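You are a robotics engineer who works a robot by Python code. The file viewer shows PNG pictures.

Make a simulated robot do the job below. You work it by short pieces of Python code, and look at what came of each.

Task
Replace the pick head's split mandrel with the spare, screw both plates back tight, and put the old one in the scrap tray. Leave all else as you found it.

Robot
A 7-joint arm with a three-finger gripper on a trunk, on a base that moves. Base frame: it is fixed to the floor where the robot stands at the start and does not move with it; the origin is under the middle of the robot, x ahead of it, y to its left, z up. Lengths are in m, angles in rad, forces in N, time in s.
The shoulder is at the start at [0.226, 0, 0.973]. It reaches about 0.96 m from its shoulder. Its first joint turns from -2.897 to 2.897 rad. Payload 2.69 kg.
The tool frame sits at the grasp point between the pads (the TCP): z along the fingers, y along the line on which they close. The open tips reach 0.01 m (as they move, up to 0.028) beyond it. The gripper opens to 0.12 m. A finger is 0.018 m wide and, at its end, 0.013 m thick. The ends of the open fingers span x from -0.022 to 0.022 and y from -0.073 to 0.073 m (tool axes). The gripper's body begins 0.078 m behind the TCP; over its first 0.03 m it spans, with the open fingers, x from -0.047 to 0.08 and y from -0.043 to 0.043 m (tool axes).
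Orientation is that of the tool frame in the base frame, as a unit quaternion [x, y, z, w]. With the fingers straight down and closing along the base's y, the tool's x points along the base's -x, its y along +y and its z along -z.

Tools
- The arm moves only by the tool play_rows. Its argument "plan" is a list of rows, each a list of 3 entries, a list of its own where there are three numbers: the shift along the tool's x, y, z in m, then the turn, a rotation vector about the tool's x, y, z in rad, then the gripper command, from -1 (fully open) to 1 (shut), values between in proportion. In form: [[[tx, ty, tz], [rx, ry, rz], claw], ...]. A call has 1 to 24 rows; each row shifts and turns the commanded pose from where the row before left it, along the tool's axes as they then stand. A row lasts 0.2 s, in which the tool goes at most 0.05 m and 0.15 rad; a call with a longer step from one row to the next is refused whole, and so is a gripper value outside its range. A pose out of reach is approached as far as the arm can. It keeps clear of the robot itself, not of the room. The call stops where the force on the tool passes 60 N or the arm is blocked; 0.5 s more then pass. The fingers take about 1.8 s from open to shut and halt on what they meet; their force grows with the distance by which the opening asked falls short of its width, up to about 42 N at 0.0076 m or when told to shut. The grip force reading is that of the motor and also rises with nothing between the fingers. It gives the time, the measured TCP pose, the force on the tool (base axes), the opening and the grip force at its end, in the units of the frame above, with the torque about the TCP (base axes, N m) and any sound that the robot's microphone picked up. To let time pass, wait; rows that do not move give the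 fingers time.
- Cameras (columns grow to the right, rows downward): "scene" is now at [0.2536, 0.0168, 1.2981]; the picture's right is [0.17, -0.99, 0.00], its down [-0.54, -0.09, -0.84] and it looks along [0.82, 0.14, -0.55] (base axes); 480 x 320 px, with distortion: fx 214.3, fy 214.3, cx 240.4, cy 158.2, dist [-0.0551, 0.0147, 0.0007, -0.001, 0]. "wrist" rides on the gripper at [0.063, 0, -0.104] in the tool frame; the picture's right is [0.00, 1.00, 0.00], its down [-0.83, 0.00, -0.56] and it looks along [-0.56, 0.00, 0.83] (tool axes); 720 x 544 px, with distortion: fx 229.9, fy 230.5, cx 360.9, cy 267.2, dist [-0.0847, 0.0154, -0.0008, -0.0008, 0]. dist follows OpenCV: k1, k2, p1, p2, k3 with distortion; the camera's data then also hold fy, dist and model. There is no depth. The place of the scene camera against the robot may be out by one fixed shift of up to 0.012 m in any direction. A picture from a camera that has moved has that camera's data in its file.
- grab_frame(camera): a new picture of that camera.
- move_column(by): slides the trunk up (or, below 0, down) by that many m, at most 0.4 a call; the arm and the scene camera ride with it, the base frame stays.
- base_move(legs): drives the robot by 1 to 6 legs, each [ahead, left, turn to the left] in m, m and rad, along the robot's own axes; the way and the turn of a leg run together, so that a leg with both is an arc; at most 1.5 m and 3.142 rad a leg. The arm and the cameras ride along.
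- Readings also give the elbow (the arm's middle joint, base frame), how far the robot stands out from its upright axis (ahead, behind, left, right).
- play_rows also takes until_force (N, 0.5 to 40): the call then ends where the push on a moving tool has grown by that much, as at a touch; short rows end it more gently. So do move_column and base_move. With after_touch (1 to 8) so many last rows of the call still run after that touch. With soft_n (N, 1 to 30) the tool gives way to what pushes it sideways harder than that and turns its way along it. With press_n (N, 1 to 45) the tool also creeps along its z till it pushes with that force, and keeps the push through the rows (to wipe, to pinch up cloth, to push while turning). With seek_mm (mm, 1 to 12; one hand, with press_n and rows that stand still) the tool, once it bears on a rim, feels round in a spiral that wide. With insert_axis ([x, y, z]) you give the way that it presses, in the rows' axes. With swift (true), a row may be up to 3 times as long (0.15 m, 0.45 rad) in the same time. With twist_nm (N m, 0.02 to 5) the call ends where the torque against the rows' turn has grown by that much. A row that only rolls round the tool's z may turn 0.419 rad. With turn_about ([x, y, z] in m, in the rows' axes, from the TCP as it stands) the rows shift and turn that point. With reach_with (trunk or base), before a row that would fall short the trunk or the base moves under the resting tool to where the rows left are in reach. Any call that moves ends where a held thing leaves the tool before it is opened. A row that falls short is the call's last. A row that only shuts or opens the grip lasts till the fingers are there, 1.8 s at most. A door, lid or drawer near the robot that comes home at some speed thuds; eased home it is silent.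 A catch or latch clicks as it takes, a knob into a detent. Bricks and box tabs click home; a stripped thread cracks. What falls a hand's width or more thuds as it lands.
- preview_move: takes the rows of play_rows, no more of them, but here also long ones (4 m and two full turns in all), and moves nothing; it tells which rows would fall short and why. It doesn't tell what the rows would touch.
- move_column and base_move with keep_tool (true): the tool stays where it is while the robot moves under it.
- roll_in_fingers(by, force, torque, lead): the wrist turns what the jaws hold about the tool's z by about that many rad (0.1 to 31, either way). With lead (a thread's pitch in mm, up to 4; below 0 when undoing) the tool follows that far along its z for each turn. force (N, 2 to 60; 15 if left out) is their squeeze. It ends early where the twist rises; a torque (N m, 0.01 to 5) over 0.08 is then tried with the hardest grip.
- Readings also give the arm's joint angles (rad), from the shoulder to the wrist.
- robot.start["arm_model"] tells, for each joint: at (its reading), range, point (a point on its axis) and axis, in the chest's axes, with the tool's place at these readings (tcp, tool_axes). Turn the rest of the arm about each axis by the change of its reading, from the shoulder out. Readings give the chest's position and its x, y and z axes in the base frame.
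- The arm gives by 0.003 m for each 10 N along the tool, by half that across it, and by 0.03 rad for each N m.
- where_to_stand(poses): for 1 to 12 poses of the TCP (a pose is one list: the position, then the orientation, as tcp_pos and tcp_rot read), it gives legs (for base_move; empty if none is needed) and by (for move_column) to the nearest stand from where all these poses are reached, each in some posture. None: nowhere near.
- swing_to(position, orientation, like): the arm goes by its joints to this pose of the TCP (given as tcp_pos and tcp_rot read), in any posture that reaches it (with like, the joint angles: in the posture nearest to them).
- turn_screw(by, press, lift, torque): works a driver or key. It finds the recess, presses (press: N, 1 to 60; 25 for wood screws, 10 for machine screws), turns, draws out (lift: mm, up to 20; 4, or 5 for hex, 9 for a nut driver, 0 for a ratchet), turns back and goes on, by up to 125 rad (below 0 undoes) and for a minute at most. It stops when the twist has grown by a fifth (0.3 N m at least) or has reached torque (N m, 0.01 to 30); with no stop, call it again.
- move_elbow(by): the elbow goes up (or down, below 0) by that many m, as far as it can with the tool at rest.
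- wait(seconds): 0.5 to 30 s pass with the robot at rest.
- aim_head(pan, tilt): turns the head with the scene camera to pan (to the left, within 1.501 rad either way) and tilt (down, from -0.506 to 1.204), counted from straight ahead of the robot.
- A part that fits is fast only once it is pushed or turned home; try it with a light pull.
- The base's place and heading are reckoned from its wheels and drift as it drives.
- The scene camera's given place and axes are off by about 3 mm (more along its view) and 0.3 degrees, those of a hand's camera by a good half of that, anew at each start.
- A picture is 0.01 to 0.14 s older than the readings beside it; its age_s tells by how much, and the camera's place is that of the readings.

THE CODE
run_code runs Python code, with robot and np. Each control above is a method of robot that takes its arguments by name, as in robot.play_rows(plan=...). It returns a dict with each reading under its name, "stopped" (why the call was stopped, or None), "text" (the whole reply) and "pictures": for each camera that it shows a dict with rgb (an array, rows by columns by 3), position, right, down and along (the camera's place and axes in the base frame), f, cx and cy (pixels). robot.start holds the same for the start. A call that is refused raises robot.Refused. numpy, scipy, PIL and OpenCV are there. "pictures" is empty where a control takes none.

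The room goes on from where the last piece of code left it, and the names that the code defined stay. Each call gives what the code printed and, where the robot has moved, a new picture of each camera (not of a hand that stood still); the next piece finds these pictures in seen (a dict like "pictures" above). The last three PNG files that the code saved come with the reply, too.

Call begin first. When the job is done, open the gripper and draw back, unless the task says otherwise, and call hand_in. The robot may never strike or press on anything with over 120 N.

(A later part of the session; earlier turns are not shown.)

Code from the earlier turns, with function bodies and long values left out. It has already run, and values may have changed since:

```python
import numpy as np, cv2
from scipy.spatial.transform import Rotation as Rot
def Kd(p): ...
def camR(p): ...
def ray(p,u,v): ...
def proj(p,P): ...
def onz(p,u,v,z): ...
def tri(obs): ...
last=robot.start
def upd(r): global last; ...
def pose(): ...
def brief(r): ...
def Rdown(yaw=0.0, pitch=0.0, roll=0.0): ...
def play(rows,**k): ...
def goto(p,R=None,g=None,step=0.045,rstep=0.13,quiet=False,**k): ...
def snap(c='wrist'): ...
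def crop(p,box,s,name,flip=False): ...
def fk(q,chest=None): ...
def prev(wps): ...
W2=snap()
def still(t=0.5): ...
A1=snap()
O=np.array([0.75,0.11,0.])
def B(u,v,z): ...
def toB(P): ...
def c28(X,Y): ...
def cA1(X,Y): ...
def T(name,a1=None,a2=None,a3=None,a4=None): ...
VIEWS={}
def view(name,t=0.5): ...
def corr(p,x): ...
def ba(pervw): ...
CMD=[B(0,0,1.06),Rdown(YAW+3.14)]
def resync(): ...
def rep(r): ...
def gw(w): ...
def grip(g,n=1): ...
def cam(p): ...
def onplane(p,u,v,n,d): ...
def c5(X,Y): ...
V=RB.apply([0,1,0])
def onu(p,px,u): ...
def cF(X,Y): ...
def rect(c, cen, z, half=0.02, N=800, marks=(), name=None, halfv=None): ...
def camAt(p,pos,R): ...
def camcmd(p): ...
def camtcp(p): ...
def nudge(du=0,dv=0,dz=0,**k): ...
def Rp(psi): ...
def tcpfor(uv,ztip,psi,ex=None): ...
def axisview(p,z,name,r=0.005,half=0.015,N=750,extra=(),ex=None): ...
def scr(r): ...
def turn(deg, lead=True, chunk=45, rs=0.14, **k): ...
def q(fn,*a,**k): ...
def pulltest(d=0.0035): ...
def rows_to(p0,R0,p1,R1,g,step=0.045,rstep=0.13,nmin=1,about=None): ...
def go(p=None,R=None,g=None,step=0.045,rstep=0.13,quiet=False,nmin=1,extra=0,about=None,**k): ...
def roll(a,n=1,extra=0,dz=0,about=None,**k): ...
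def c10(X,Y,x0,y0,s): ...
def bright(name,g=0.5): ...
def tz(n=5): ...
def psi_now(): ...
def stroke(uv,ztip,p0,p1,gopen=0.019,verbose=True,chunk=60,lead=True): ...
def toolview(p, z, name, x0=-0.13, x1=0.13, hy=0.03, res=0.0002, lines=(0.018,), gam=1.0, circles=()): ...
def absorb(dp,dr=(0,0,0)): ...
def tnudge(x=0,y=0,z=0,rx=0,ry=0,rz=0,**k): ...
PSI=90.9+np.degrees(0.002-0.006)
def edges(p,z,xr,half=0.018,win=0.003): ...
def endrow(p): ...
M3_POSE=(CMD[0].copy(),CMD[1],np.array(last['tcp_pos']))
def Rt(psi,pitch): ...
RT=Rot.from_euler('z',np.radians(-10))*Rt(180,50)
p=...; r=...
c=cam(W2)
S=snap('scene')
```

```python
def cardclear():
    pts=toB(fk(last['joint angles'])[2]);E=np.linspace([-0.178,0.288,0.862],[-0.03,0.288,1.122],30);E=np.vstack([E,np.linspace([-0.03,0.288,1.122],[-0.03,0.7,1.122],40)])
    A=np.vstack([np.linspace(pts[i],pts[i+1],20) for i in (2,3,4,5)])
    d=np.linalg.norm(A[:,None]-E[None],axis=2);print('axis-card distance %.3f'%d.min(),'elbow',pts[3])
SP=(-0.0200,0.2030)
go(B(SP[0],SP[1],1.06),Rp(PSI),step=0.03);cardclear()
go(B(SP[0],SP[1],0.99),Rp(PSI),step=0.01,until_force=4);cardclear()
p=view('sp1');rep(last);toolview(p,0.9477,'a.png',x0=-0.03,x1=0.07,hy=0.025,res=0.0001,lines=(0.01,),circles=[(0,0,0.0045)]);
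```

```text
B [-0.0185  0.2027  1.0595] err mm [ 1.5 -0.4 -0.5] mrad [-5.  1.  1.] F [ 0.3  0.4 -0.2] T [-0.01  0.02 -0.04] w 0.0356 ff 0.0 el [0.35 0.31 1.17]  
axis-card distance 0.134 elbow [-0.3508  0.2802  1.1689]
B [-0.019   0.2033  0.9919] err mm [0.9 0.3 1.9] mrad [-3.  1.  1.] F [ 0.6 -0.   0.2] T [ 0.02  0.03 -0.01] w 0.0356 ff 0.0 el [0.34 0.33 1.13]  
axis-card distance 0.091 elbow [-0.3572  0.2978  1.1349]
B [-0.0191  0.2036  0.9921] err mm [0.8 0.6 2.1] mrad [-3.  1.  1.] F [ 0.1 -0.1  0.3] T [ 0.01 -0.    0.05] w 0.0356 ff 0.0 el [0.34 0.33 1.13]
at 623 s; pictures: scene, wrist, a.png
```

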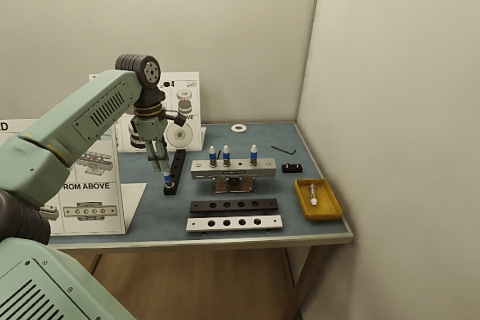

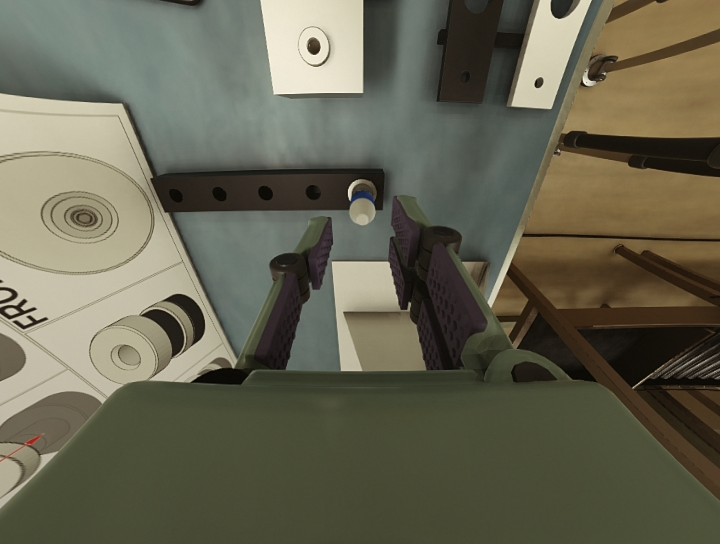

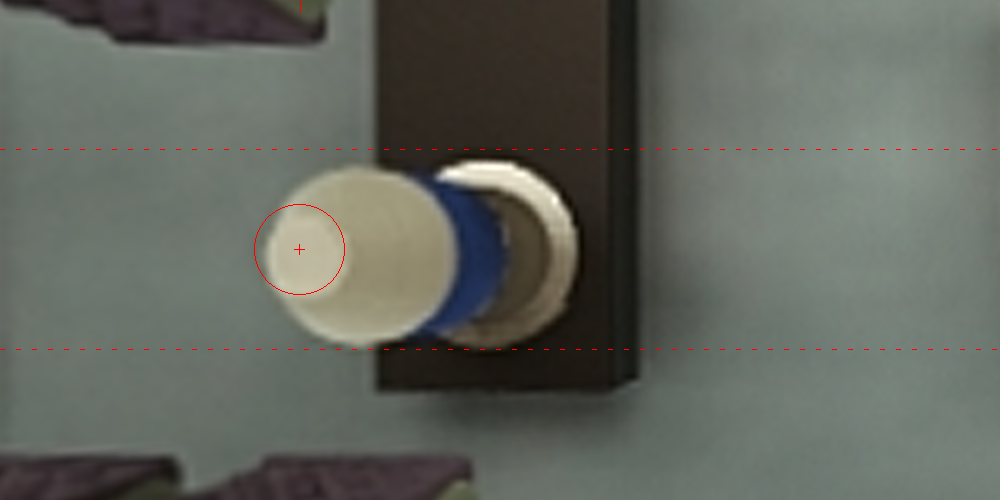

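```python
tnudge(x=0.0003,y=0.0002)
r=nudge(dz=-0.03,step=0.005,until_force=3);cardclear()
assert not r['stopped']
r=go(np.r_[CMD[0][:2],0.9285],step=0.004,until_force=3);cardclear()
p=view('sp2');rep(last);toolview(p,0.9477,'a.png',x0=-0.03,x1=0.07,hy=0.025,res=0.0001,lines=(0.01,),circles=[(0,0,0.0045)]);
```

```text
B [-0.0191  0.2036  0.9921] err mm [1.  0.9 2.1] mrad [-3.  1.  1.] F [-0.  -0.2 -0.9] T [-0.01  0.01 -0.02] w 0.0356 ff 0.0 el [0.34 0.33 1.13]  
B [-0.0185  0.2015  0.9601] err mm [ 1.7 -1.2  0.1] mrad [-3.  1.  1.] F [0.6 0.1 0.2] T [ 0.02 -0.01  0.  ] w 0.0356 ff 0.1 el [0.34 0.33 1.12]  
axis-card distance 0.084 elbow [-0.3592  0.3036  1.1196]
B [-0.0191  0.2029  0.9281] err mm [ 1.   0.2 -0.4] mrad [-3.  1.  1.] F [-0.  -0.5  0.4] T [ 0.   -0.03 -0.01] w 0.0356 ff 0.1 el [0.34 0.34 1.1 ]  
axis-card distance 0.082 elbow [-0.3614  0.3086  1.104 ]
B [-0.0191  0.2028  0.9283] err mm [ 1.   0.1 -0.2] mrad [-3.  1.  1.] F [-0.1  0.1 -0. ] T [0.   0.01 0.  ] w 0.0356 ff 0.1 el [0.34 0.34 1.1 ]
at 628 s; pictures: scene, wrist, a.png
```

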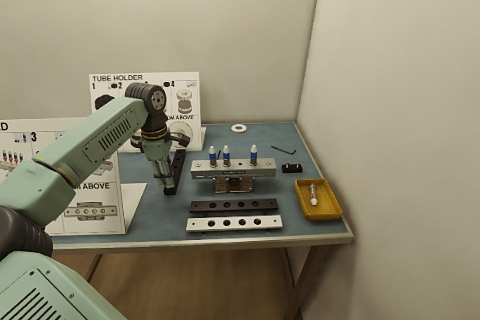

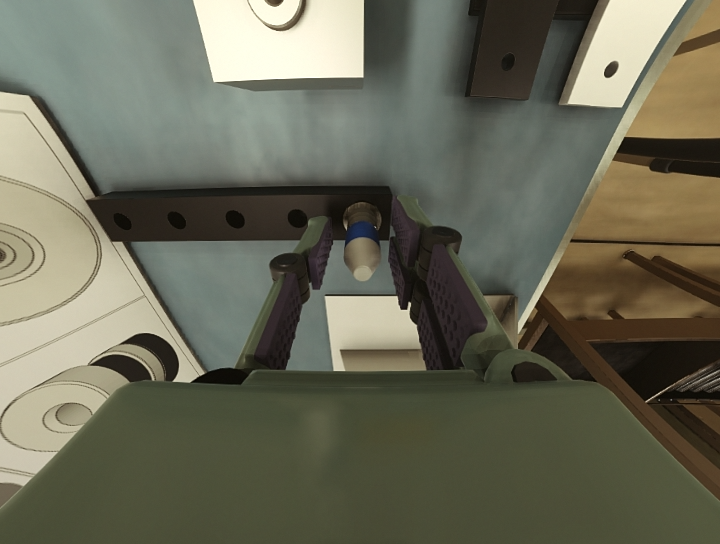

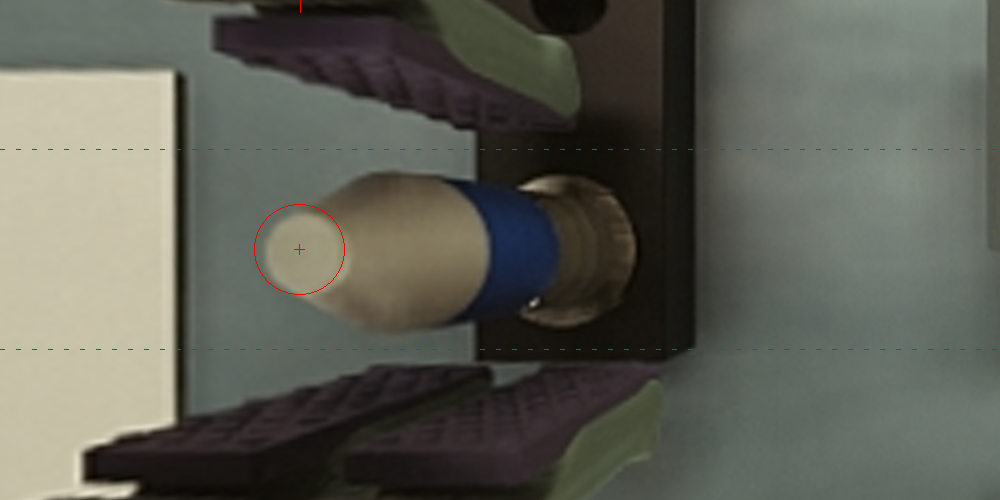

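```python
grip(gw(0.025));grip(gw(0.013),2);rep(still(1))
p=view('sp3');toolview(p,0.9477,'a.png',x0=-0.03,x1=0.07,hy=0.025,res=0.0001,lines=(0.01,),circles=[(0,0,0.0045)])
for i in range(8):
    r=nudge(dz=0.003,step=0.0015,extra=2)
    assert not(r['stopped'] or r['width']<0.016 or np.linalg.norm(r['mean force'])>5)
nudge(dz=0.03,step=0.01)
go(B(SP[0],SP[1]-0.01,1.085),Rp(PSI),step=0.02)
assert last['width']>0.016
go(B(-0.03,0.08,1.085),Rp(PSI),step=0.02)
go(np.r_[M3_POSE[0][:2],1.085],M3_POSE[1],step=0.02)
go(np.r_[M3_POSE[0][:2],1.032],M3_POSE[1],step=0.008)
p=view('sp4');rep(last);toolview(p,0.9415,'b.png',x0=-0.03,x1=0.11,hy=0.03,res=0.00012,lines=(),circles=[(0,0,0.006)]);
```

```text
B [-0.0191  0.2029  0.9284] err mm [ 1.   0.2 -0.1] mrad [-3.  1.  1.] F [-0.2 -0.   0.1] T [0.01 0.02 0.  ] w 0.0247 ff 0.9 el [0.34 0.34 1.1 ]  
B [-0.0191  0.2029  0.9283] err mm [ 1.   0.2 -0.2] mrad [-3.  1.  1.] F [ 0.  0. -0.] T [ 0.   -0.03  0.01] w 0.0181 ff 24.2 el [0.34 0.34 1.1 ]  
B [-0.0191  0.2029  0.9283] err mm [ 1.   0.2 -0.2] mrad [-3.  1.  1.] F [-0.1 -0.2 -0. ] T [0.01 0.01 0.03] w 0.0181 ff 23.7 el [0.34 0.34 1.1 ]  
B [-0.0182  0.2029  0.9314] err mm [ 2.   0.2 -0.1] mrad [-3.  1.  1.] F [ 0.1 -0.1 -0.7] T [-0.03  0.02  0.  ] w 0.0181 ff 23.9 el [0.33 0.34 1.1 ]  
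B [-0.0191  0.203   0.9344] err mm [ 1.1  0.3 -0.1] mrad [-3.  1.  1.] F [ 0.2 -0.4 -0.8] T [ 0.01 -0.04  0.03] w 0.0181 ff 24.3 el [0.33 0.34 1.1 ]  
B [-0.0191  0.2028  0.9393] err mm [1.  0.1 1.8] mrad [-3.  1.  1.] F [-0.1 -0.7 -1. ] T [0.01 0.02 0.  ] w 0.0181 ff 24.3 el [0.34 0.34 1.11]  
B [-0.0194  0.2028  0.94  ] err mm [ 0.7  0.2 -0.5] mrad [-3.  1.  1.] F [-0.  -0.  -0.7] T [ 0.03 -0.02  0.02] w 0.0181 ff 23.9 el [0.34 0.34 1.11]  
B [-0.0188  0.2026  0.9443] err mm [ 1.3 -0.1  0.8] mrad [-3.  1.  1.] F [-0.3 -0.2 -0.6] T [0.01 0.02 0.  ] w 0.0181 ff 24.6 el [0.34 0.34 1.11]  
B [-0.0188  0.2026  0.9471] err mm [ 1.3 -0.1  0.6] mrad [-3.  1.  1.] F [ 0.1  0.5 -0.2] T [-0.01 -0.03 -0.01] w 0.0181 ff 24.3 el [0.34 0.34 1.11]  
B [-0.0189  0.2021  0.9493] err mm [ 1.2 -0.6 -0.2] mrad [-3.  1.  1.] F [ 0.1  0.7 -0.8] T [-0.01  0.02  0.02] w 0.0181 ff 23.7 el [0.34 0.33 1.11]  
B [-0.0185  0.2027  0.9525] err mm [ 1.6 -0.   0. ] mrad [-3.  1.  1.] F [ 0.2  0.1 -0.3] T [-0.02  0.04  0.01] w 0.0181 ff 24.0 el [0.34 0.33 1.11]  
B [-0.0197  0.2031  0.9829] err mm [0.5 0.4 0.4] mrad [-3.  1.  1.] F [-0.7 -0.4 -1.5] T [-0.01 -0.02  0.04] w 0.0181 ff 23.8 el [0.34 0.33 1.13]  
B [-0.019   0.1921  1.0858] err mm [ 1.  -0.9  0.8] mrad [-3.  1.  1.] F [-0.1 -0.7  0.8] T [0.   0.01 0.04] w 0.0181 ff 24.2 el [0.36 0.3  1.18]  
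B [-0.0313  0.0789  1.0844] err mm [-1.2 -1.1 -0.6] mrad [-0. -2.  1.] F [ 0.1  0.7 -1.1] T [ 0.01  0.02 -0.02] w 0.0181 ff 23.9 el [0.39 0.29 1.19]  
B [ 0.0095 -0.0172  1.0845] err mm [ 1.7 -0.2 -0.5] mrad [ 1. -7.  1.] F [ 0.1  0.5 -0.6] T [-0.01 -0.04  0.01] w 0.0181 ff 24.1 el [0.45 0.23 1.2 ]  
B [ 0.0096 -0.0178  1.0318] err mm [ 1.8 -0.8 -0.2] mrad [ 1. -7.  1.] F [-0.1  0.3  0.4] T [ 0.    0.   -0.01] w 0.0181 ff 23.6 el [0.45 0.25 1.17]  
B [ 0.0097 -0.0179  1.0321] err mm [ 1.8 -0.9  0.1] mrad [ 1. -7.  1.] F [-0.1  0.  -0.8] T [ 0.02 -0.02  0.02] w 0.0181 ff 23.8 el [0.45 0.25 1.17]
at 646 s; pictures: scene, wrist, a.png, b.png
```

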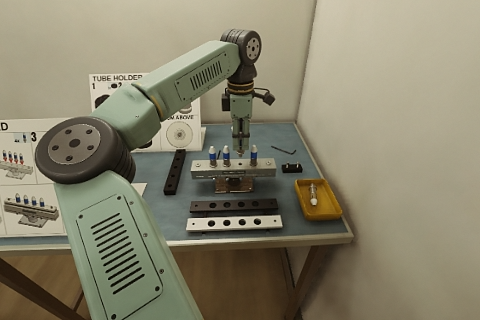

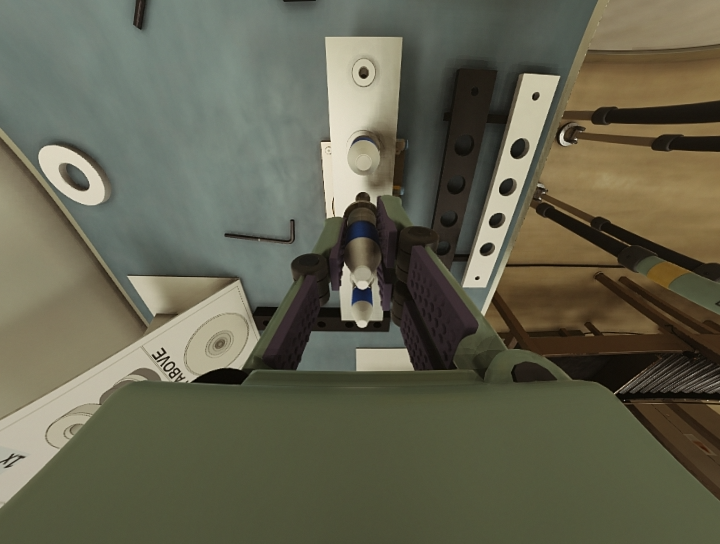

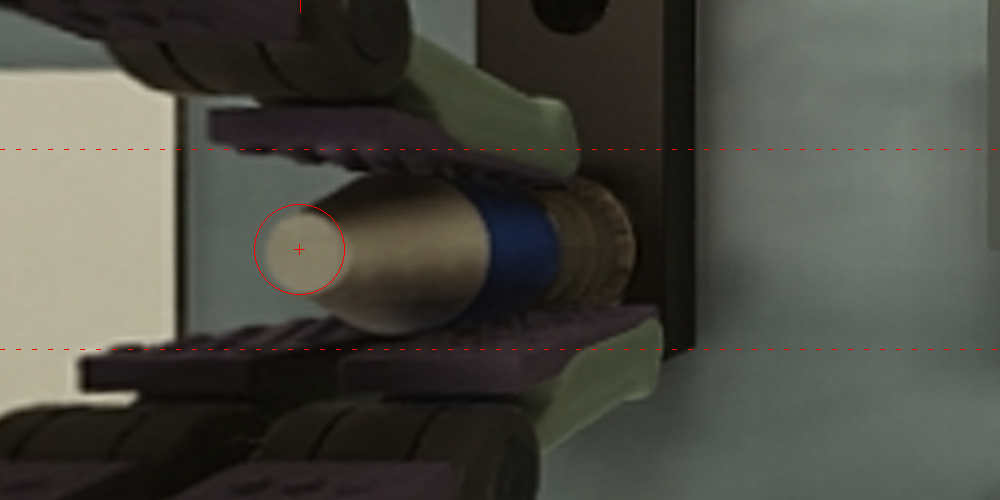

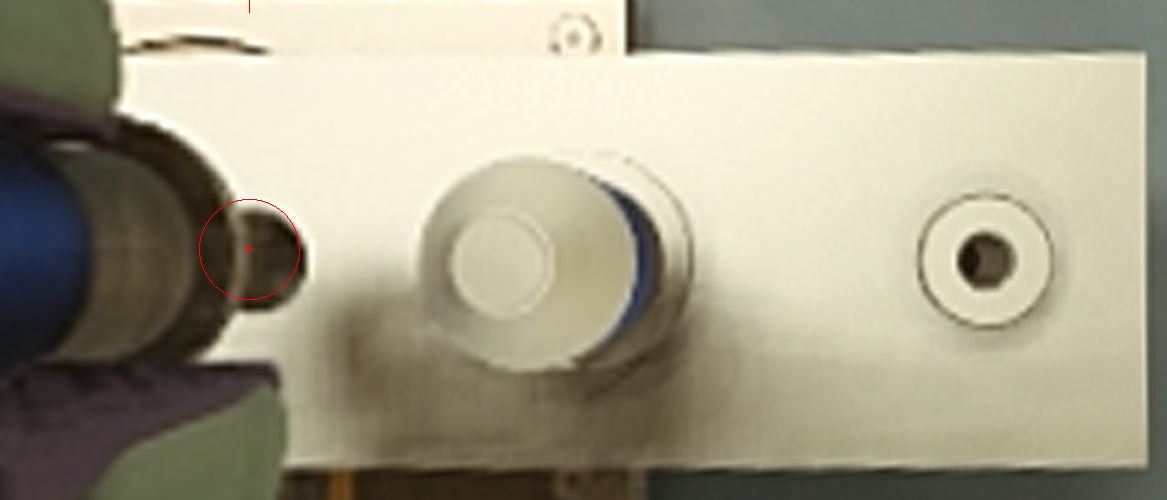

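```python
def shift(pa,pb,box):
    # sub-pixel shift of the picture patch box from pa to pb
    x0,y0,x1,y1=box;s=8;m=6
    ga=cv2.resize(pa['rgb'].astype('f4').mean(2)[y0:y1,x0:x1],None,fx=s,fy=s,interpolation=cv2.INTER_CUBIC)
    gb=cv2.resize(pb['rgb'].astype('f4').mean(2)[y0-m:y1+m,x0-m:x1+m],None,fx=s,fy=s,interpolation=cv2.INTER_CUBIC)
    r=cv2.matchTemplate(gb,ga,cv2.TM_CCOEFF_NORMED);k=np.unravel_index(r.argmax(),r.shape)
    return (k[1]/s-m,k[0]/s-m,round(float(r.max()),2))
tnudge(y=0.0008)
go(np.r_[CMD[0][:2],1.0115],step=0.004,until_force=3)
p=view('sp5');rep(last)
print('boss',shift(VIEWS['m3'],p,(346,46,378,86)),'m4',shift(VIEWS['m3'],p,(342,140,384,182)),'collar',shift(VIEWS['m3'],p,(345,198,377,218)))
crop(p,(300,140,430,320),6,'b.png')
```

```text
B [ 0.008  -0.0174  1.0319] err mm [ 0.9 -0.4 -0.1] mrad [ 2. -8.  1.] F [ 0.3 -0.2 -0.4] T [-0.01  0.01 -0.02] w 0.0181 ff 24.2 el [0.45 0.25 1.17]  
B [ 0.0087 -0.0171  1.0126] err mm [ 1.7 -0.1  1.1] mrad [ 1. -7.  1.] F [ 0.3 -0.3 -1.2] T [-0.03 -0.03 -0.01] w 0.0181 ff 23.7 el [0.45 0.26 1.16]  
B [ 0.0087 -0.0171  1.0127] err mm [ 1.7 -0.1  1.2] mrad [ 1. -7.  1.] F [ 0.1  0.  -1. ] T [-0.01  0.01 -0.01] w 0.0181 ff 24.1 el [0.45 0.26 1.16]  
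boss (np.float64(-1.375), np.float64(-0.625), 0.99) m4 (np.float64(-1.625), np.float64(0.25), 0.99) collar (np.float64(-0.125), np.float64(0.75), 0.98)
at 649 s; pictures: scene, wrist, b.png
```

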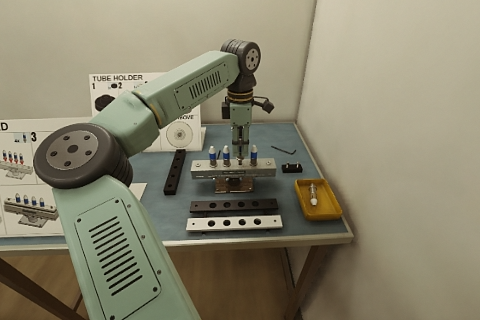

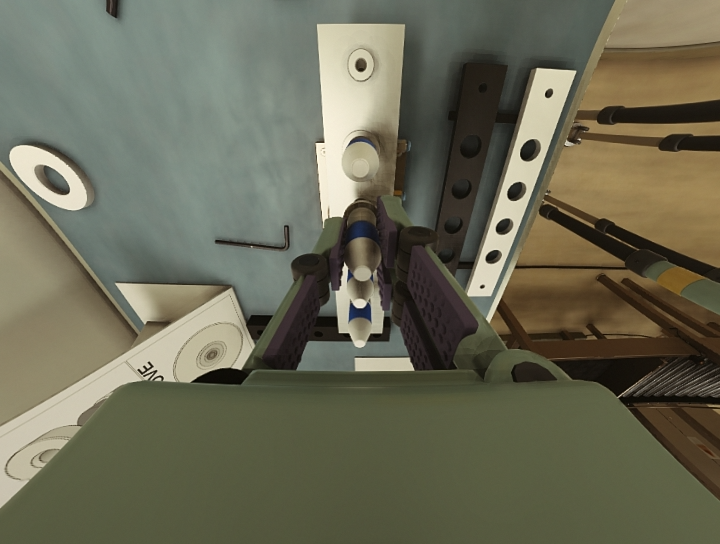

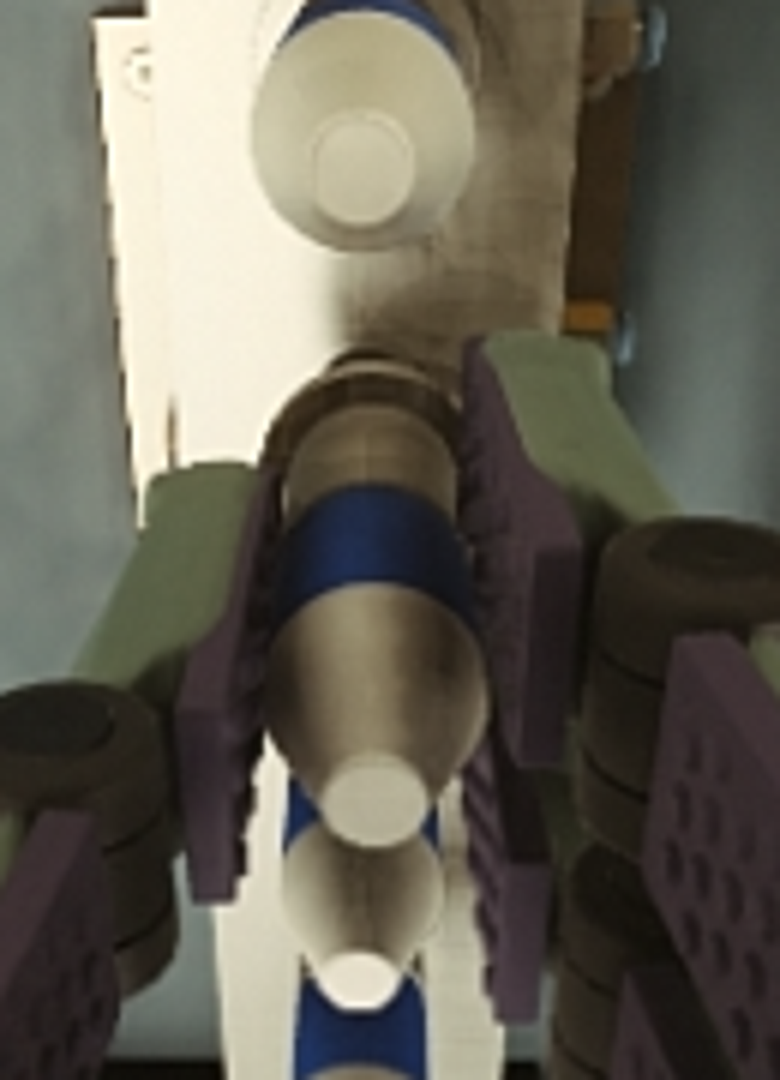

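```python
tnudge(y=-0.0006)
p=view('sp6');print('boss',shift(VIEWS['m3'],p,(346,46,378,86)),'m4',shift(VIEWS['m3'],p,(342,140,384,182)))
r=go(np.r_[CMD[0][:2],0.999],step=0.001,until_force=3);rep(still())
if not r['stopped']:
    r=go(np.r_[CMD[0][:2],0.983],step=0.001,until_force=4);rep(still())
p=view('sp7');crop(p,(300,140,430,320),6,'b.png');S=snap('scene');crop(S,(170,100,310,200),8,'c.png')
print('boss',shift(VIEWS['m2'],p,(346,40,380,80)),'m4',shift(VIEWS['m2'],p,(342,150,386,195)))
```

```text
B [ 0.0091 -0.0167  1.0123] err mm [1.5 0.3 0.8] mrad [ 1. -7.  1.] F [ 0.8  0.3 -1. ] T [ 0.02  0.02 -0.01] w 0.0181 ff 23.6 el [0.45 0.25 1.16]  
boss (np.float64(0.375), np.float64(-0.125), 0.99) m4 (np.float64(0.25), np.float64(0.125), 0.99)
B [ 0.0076 -0.0167  1.0003] err mm [-0.1  0.3  1.3] mrad [ 1. -7. -2.] F [-0.2 -1.7 -0.1] T [-0.12  0.01  0.  ] w 0.0181 ff 24.0 el [0.45 0.26 1.16]  
B [ 0.0076 -0.0165  1.0003] err mm [-0.   0.5  1.3] mrad [-2. -6. -2.] F [ 0.  -2.  -0.3] T [-0.16 -0.03 -0.02] w 0.0181 ff 23.6 el [0.45 0.26 1.15]  
B [ 0.0084 -0.0168  0.9873] err mm [0.7 0.1 0. ] mrad [ 2. -8. -2.] F [ 0.2 -0.   0.4] T [0.02 0.03 0.  ] w 0.0181 ff 24.1 el [0.45 0.26 1.15] stopped in row 16: the force on the tool changed by as much as was asked; the commanded pose now lies on the row's line, as far along as the tool got 
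B [ 0.0084 -0.0167  0.9873] err mm [0.7 0.2 0. ] mrad [ 2. -8. -2.] F [ 0.3  0.1 -0. ] T [-0.02 -0.02  0.  ] w 0.0181 ff 24.1 el [0.45 0.26 1.15]  
boss (np.float64(0.375), np.float64(-1.0), 0.99) m4 (np.float64(0.25), np.float64(0.75), 0.98)
at 658 s; pictures: scene, wrist, b.png, c.png
```

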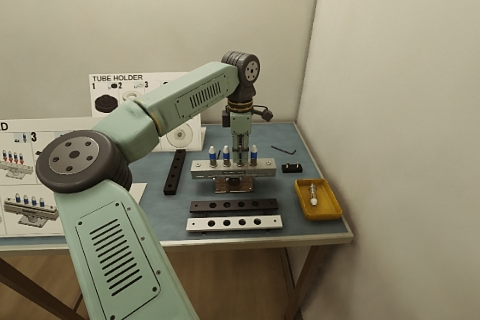

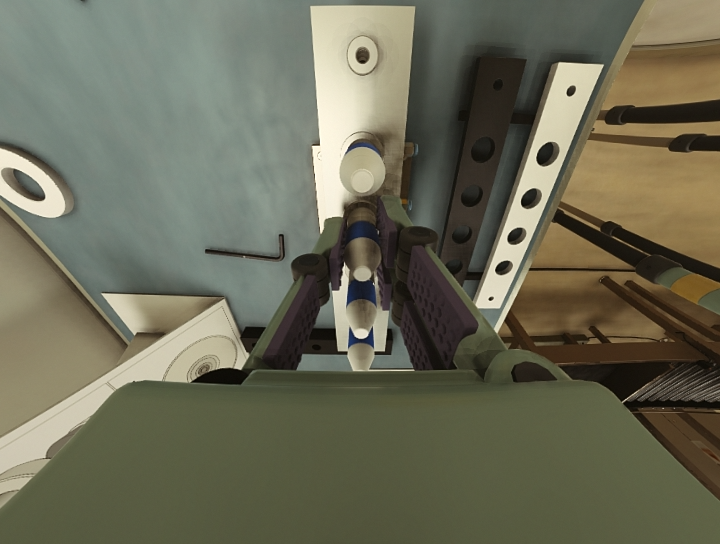

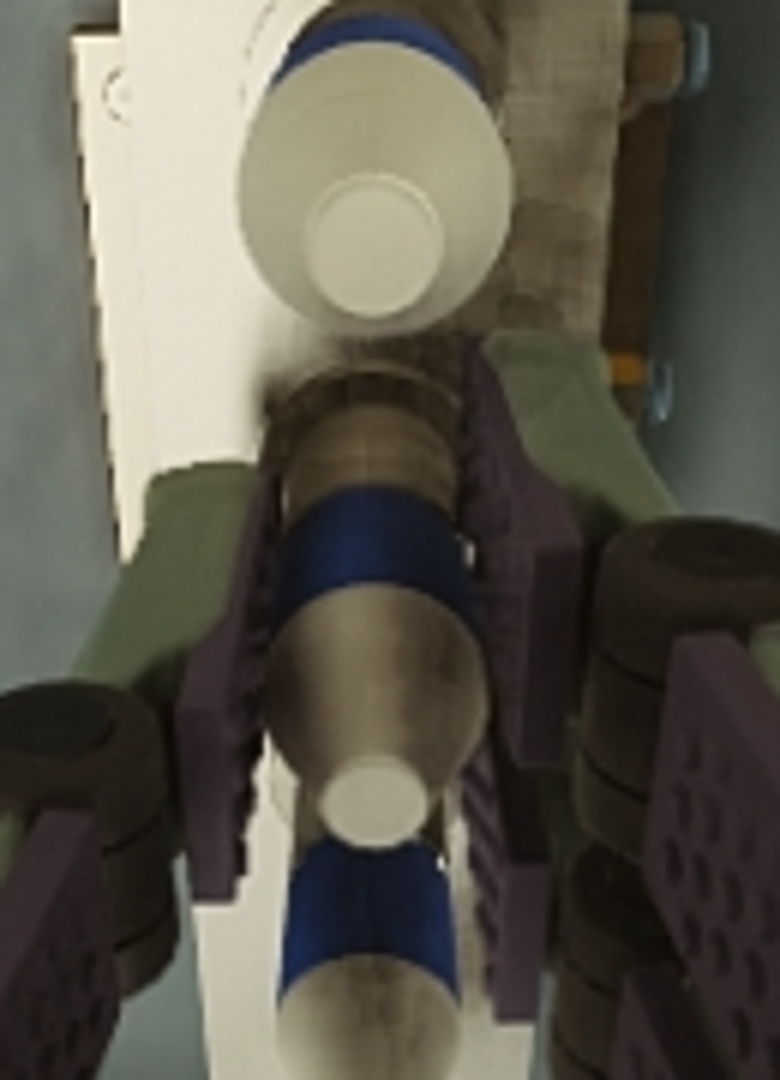

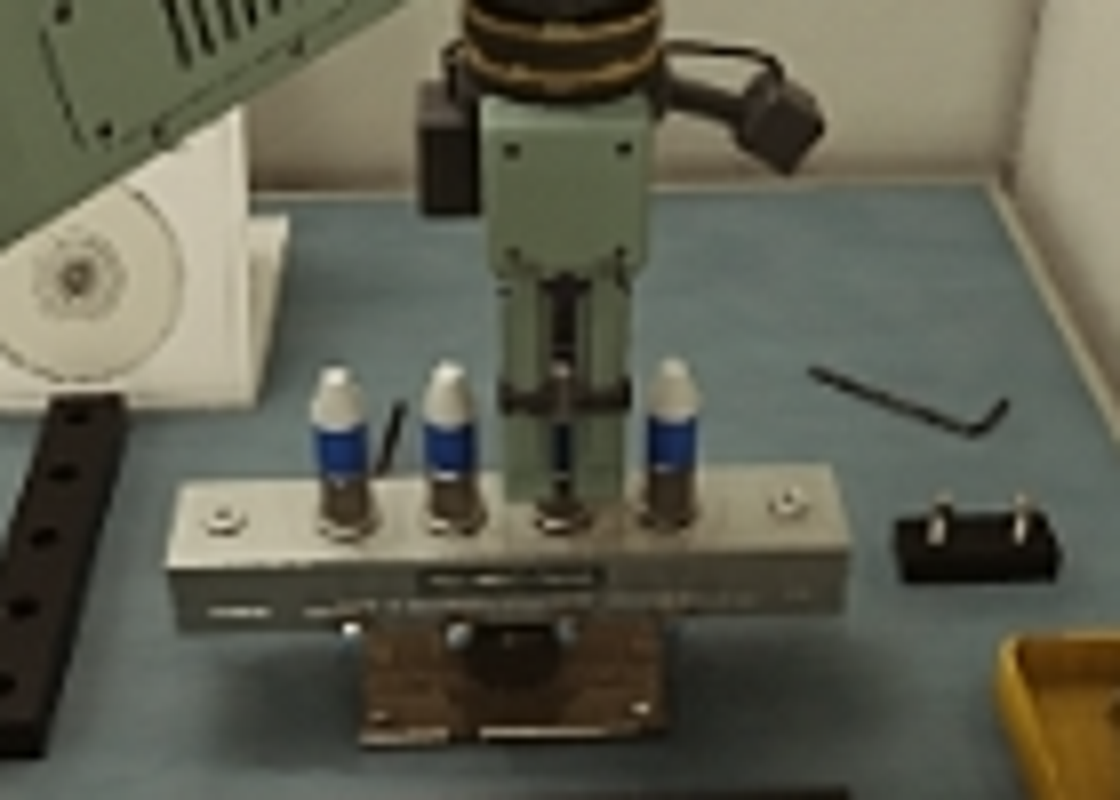

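```python
grip(gw(0.034),2)
nudge(dz=0.065,step=0.01)
p=view('sp8');toolview(p,1.0063,'a.png',x0=-0.11,x1=0.07,hy=0.025,res=0.00015,lines=(),circles=[(-0.082,0,0.0045),(-0.041,0,0.0045),(0,0,0.0045),(0.041,0,0.0045)])
go(B(-0.0958,0.003,1.05),Rp(PSI+0.1),g=gw(0.044))
go(B(-0.0958,0.003,0.914),Rp(PSI+0.1),step=0.02)
p=view('bq1');rep(last);toolview(p,0.8765,'b.png',gam=0.6);print(edges(p,0.8765,[(-0.122,-0.108),(0.07,0.078),(0.092,0.1)]))
```

```text
B [ 0.0084 -0.0168  0.9873] err mm [0.7 0.1 0. ] mrad [ 2. -8. -2.] F [0.3 0.1 0.1] T [0.01 0.01 0.01] w 0.0344 ff 0.6 el [0.45 0.26 1.15]  
B [ 0.0065 -0.0176  1.0515] err mm [-1.1 -0.6 -0.8] mrad [ 2. -8. -2.] F [ 1.1 -0.3 -0.4] T [0.03 0.03 0.04] w 0.0344 ff 0.1 el [0.45 0.25 1.18]  
B [-0.0975  0.002   1.0478] err mm [-1.7 -1.  -2.2] mrad [  0. -12.  -4.] F [ 0.3 -0.2 -0.2] T [ 0.02 -0.04 -0.02] w 0.0444 ff 0.0 el [0.37 0.3  1.18]  
B [-0.0959  0.0045  0.9144] err mm [-0.1  1.5  0.4] mrad [ 4. -7. -1.] F [ 0.1  0.2 -0.1] T [-0.02 -0.02 -0.01] w 0.0444 ff 0.0 el [0.37 0.32 1.12]  
B [-0.0955  0.0043  0.9145] err mm [0.3 1.3 0.5] mrad [ 1. -7. -1.] F [-0.1 -0.  -0.2] T [ 0.01 -0.02  0.01] w 0.0444 ff 0.0 el [0.37 0.32 1.12]  
[[ -0.12 -16.85  18.95]
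 [  0.07 -16.65  19.35]
 [  0.1  -16.65  19.45]]
at 664 s; pictures: scene, wrist, a.png, b.png
```

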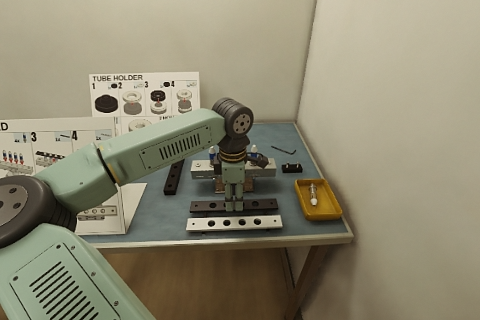

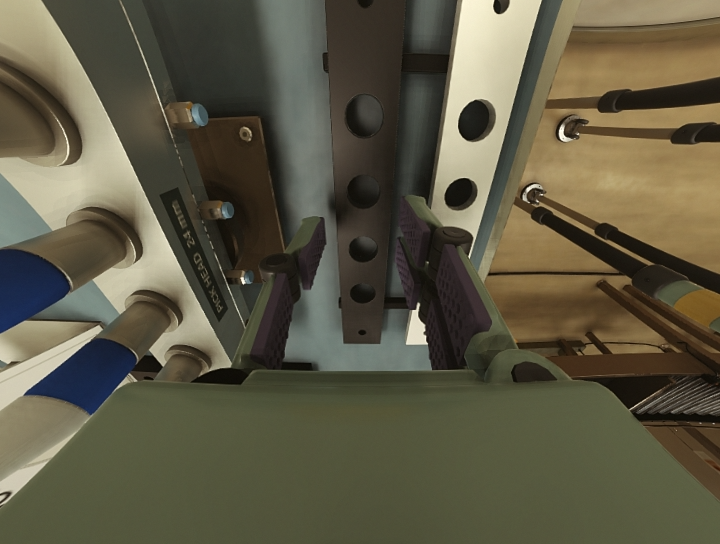

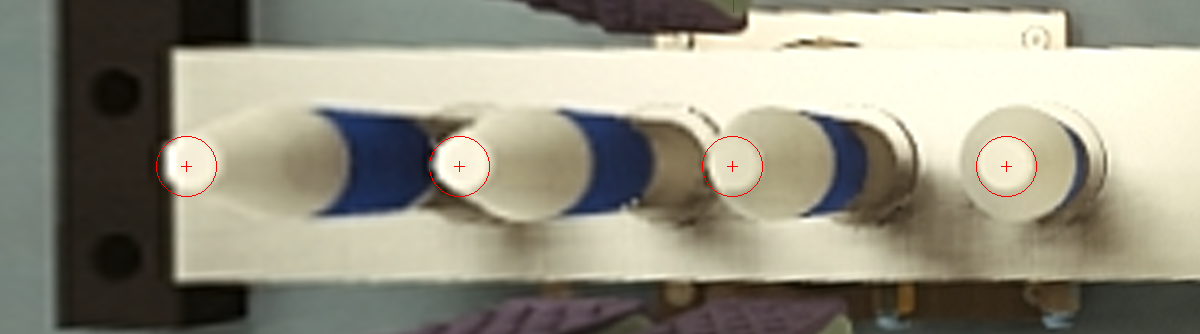

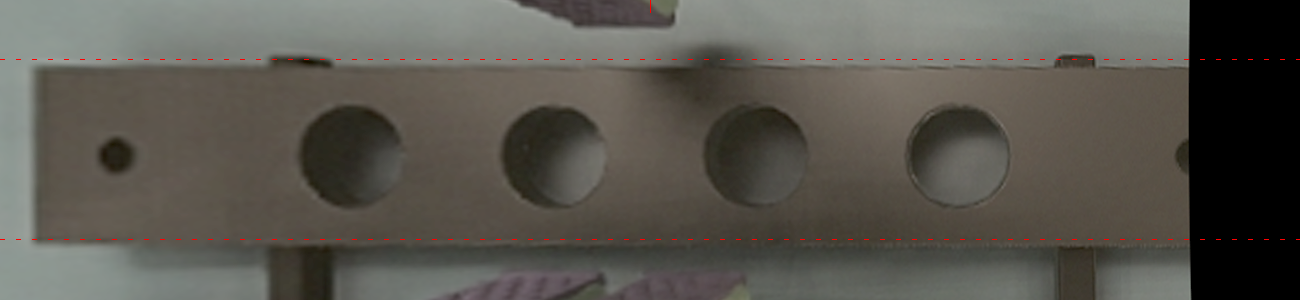

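```python
tnudge(x=0.0012,y=0.0011,rz=0.001)
absorb((0,0,0),(1,-5,0));go(CMD[0],Rp(PSI+0.05))
r=go(np.r_[CMD[0][:2],0.8938],step=0.003,until_force=3)
p=view('bq2');rep(last);toolview(p,0.8765,'b.png',gam=0.6);print(edges(p,0.8765,[(-0.122,-0.108),(0.07,0.078),(0.092,0.1)]))
for bx in [(336,92,388,146),(342,184,382,222),(345,300,378,324)]: print(shift(VIEWS['bp8'],p,bx))
```

```text
B [-0.096   0.0013  0.9152] err mm [ 0.9 -0.5  1.2] mrad [ 1. -7. -0.] F [ 0.3 -0.8 -0.1] T [ 0.02 -0.    0.02] w 0.0444 ff 0.0 el [0.37 0.32 1.12]  
B [-0.097   0.0019  0.9137] err mm [-0.1  0.2 -0.3] mrad [3. 3. 0.] F [-0.1 -0.1  0.5] T [ 0.02 -0.    0.  ] w 0.0444 ff 0.0 el [0.38 0.32 1.12]  
B [-0.0968  0.0011  0.8936] err mm [ 0.1 -0.7 -0.2] mrad [3. 3. 0.] F [-0.9 -0.2  0.1] T [-0.01  0.02  0.  ] w 0.0444 ff 0.1 el [0.37 0.32 1.11]  
B [-0.0968  0.0011  0.8937] err mm [ 0.1 -0.7 -0.1] mrad [3. 3. 0.] F [0.2 0.4 0.1] T [ 0.    0.01 -0.02] w 0.0444 ff 0.0 el [0.37 0.32 1.11]  
[[ -0.12 -18.25  17.75]
 [  0.07 -18.25  17.95]
 [  0.1  -18.15  20.95]]
(np.float64(-0.375), np.float64(1.875), 0.98)
(np.float64(-0.125), np.float64(2.0), 0.99)
(np.float64(0.0), np.float64(1.5), 0.99)
at 668 s; pictures: scene, wrist, b.png
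```

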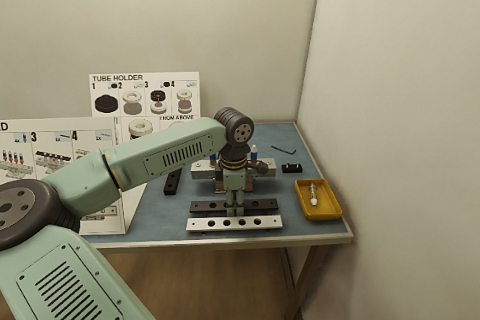

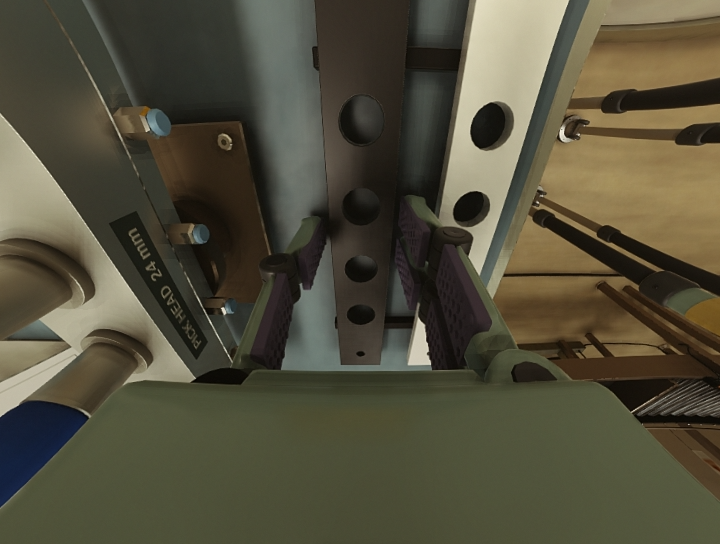

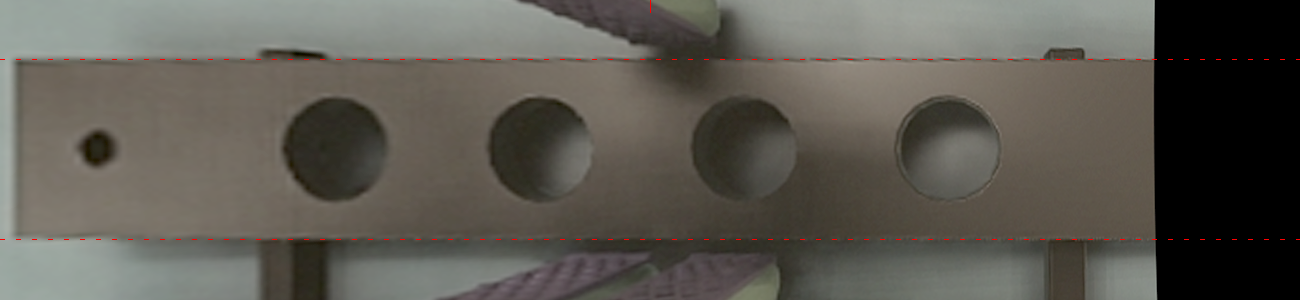

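```python
tnudge(x=-0.0007,z=-0.0008)
grip(gw(0.039));grip(gw(0.026),2);rep(still(1))
nudge(dz=0.006,step=0.002,extra=2);p=view('bq3')
for bx in [(336,92,388,146),(342,184,382,222),(345,300,378,324)]: print(shift(VIEWS['bp7'],p,bx))
assert last['width']>0.034
go(B(-0.096,0.0025,1.047),Rp(PSI+0.05),step=0.015)
assert last['width']>0.034
go(B(0.0085,0.0025,1.046),Rp(PSI+0.15),step=0.015)
p=view('bq4');rep(last);toolview(p,p['tcp'][2]-0.0176,'b.png',gam=0.6)
```

```text
B [-0.0976  0.0027  0.8949] err mm [-0.7  0.2  0.3] mrad [3. 0. 0.] F [1.  0.3 0.3] T [0.01 0.03 0.02] w 0.0444 ff 0.1 el [0.38 0.32 1.11]  
B [-0.0975  0.0028  0.895 ] err mm [-0.7  0.3  0.4] mrad [3. 0. 0.] F [-0.4  0.1  0.1] T [0.   0.01 0.  ] w 0.0395 ff 0.0 el [0.38 0.32 1.11]  
B [-0.0977  0.0027  0.895 ] err mm [-0.8  0.2  0.4] mrad [3. 0. 0.] F [-0.   0.   0.3] T [ 0.03 -0.05  0.02] w 0.0358 ff 39.2 el [0.38 0.32 1.11]  
B [-0.0977  0.0027  0.895 ] err mm [-0.8  0.2  0.4] mrad [3. 0. 0.] F [ 0.2 -0.1  0.2] T [-0.01 -0.02 -0.02] w 0.0358 ff 38.7 el [0.38 0.32 1.11]  
B [-0.0942  0.0022  0.9008] err mm [ 2.7 -0.3  0.2] mrad [3. 3. 0.] F [ 0.2  0.4 -1.3] T [0.   0.   0.03] w 0.0358 ff 39.1 el [0.37 0.32 1.12]  
(np.float64(-6.0), np.float64(2.25), 0.77)
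(np.float64(-0.625), np.float64(1.625), 0.87)
(np.float64(0.125), np.float64(0.375), 0.93)
B [-0.0937  0.0026  1.0476] err mm [2.3 0.1 0.6] mrad [2. 2. 0.] F [ 0.5  1.1 -1.8] T [ 0.03 -0.01  0.01] w 0.0358 ff 38.9 el [0.37 0.3  1.18]  
B [0.0091 0.0037 1.0441] err mm [ 0.6  1.2 -1.9] mrad [ 3.  3. -4.] F [ 0.5 -0.7 -1.7] T [ 0.04 -0.04  0.  ] w 0.0358 ff 38.3 el [0.44 0.25 1.18]  
B [0.0089 0.0039 1.0443] err mm [ 0.4  1.3 -1.7] mrad [ 3.  3. -1.] F [-0.3 -0.  -1.6] T [ 0.01 -0.02  0.  ] w 0.0358 ff 38.7 el [0.44 0.25 1.18]
at 677 s; pictures: scene, wrist, b.png
```

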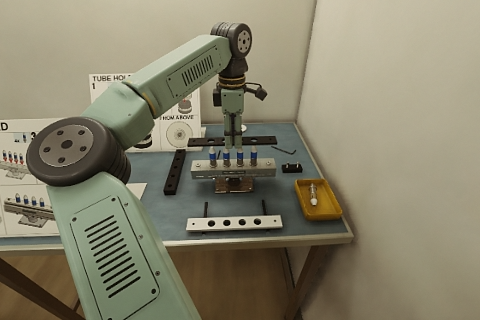

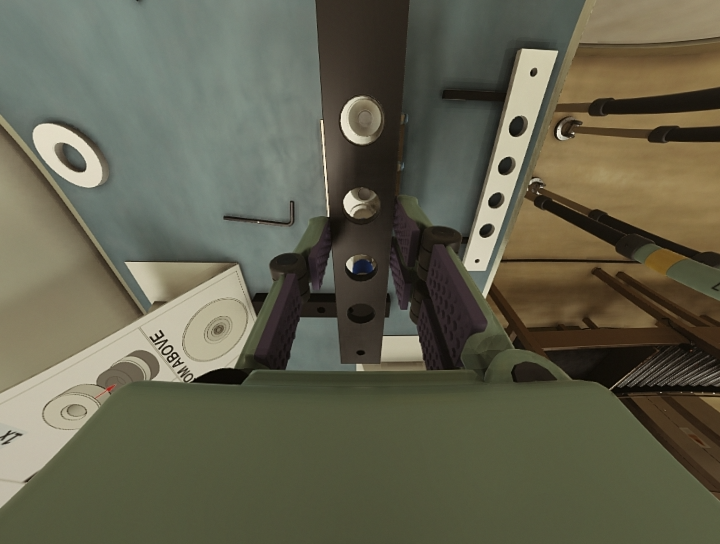

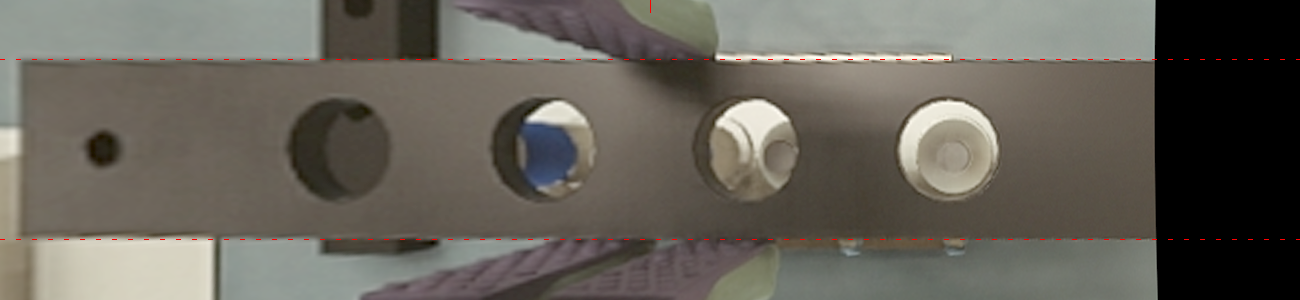

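```python
tnudge(x=0.0008,y=0.0011)
r=go(np.r_[CMD[0][:2],1.026],step=0.003,extra=2)
p=view('bq5');rep(last);toolview(p,p['tcp'][2]-0.0176,'a.png',gam=0.6,x0=-0.085,x1=0.085,res=0.000125,hy=0.02)
r=go(np.r_[CMD[0][:2],1.016],step=0.002,extra=2)
p=view('bq6');rep(last);toolview(p,p['tcp'][2]-0.0176,'b.png',gam=0.6,x0=-0.085,x1=0.085,res=0.000125,hy=0.02);
```

```text
B [0.0091 0.0013 1.0444] err mm [ 1.7 -0.4 -1.6] mrad [ 3.  0. -1.] F [-0.3 -1.4 -1.7] T [0.01 0.02 0.  ] w 0.0358 ff 38.9 el [0.44 0.25 1.18]  
B [0.0074 0.0016 1.0238] err mm [-0.  -0.1 -2.2] mrad [ 3.  3. -1.] F [-0.2 -0.2 -1.7] T [-0.   -0.01  0.  ] w 0.0358 ff 38.8 el [0.44 0.26 1.17]  
B [0.0074 0.0014 1.024 ] err mm [ 0.  -0.3 -2. ] mrad [ 3.  3. -1.] F [ 0.   0.2 -1.6] T [-0.03  0.02  0.02] w 0.0358 ff 39.2 el [0.44 0.26 1.17]  
B [0.0082 0.0031 1.0151] err mm [ 0.8  1.4 -0.9] mrad [ 2.  2. -1.] F [-0.3  0.1 -1.6] T [ 0.02 -0.06 -0.01] w 0.0358 ff 39.1 el [0.44 0.26 1.16]  
B [0.0083 0.0034 1.0152] err mm [ 0.8  1.7 -0.8] mrad [ 2.  2. -1.] F [-0.1 -0.3 -2. ] T [0.01 0.01 0.  ] w 0.0358 ff 39.2 el [0.44 0.26 1.16]
at 682 s; pictures: scene, wrist, a.png, b.png
```

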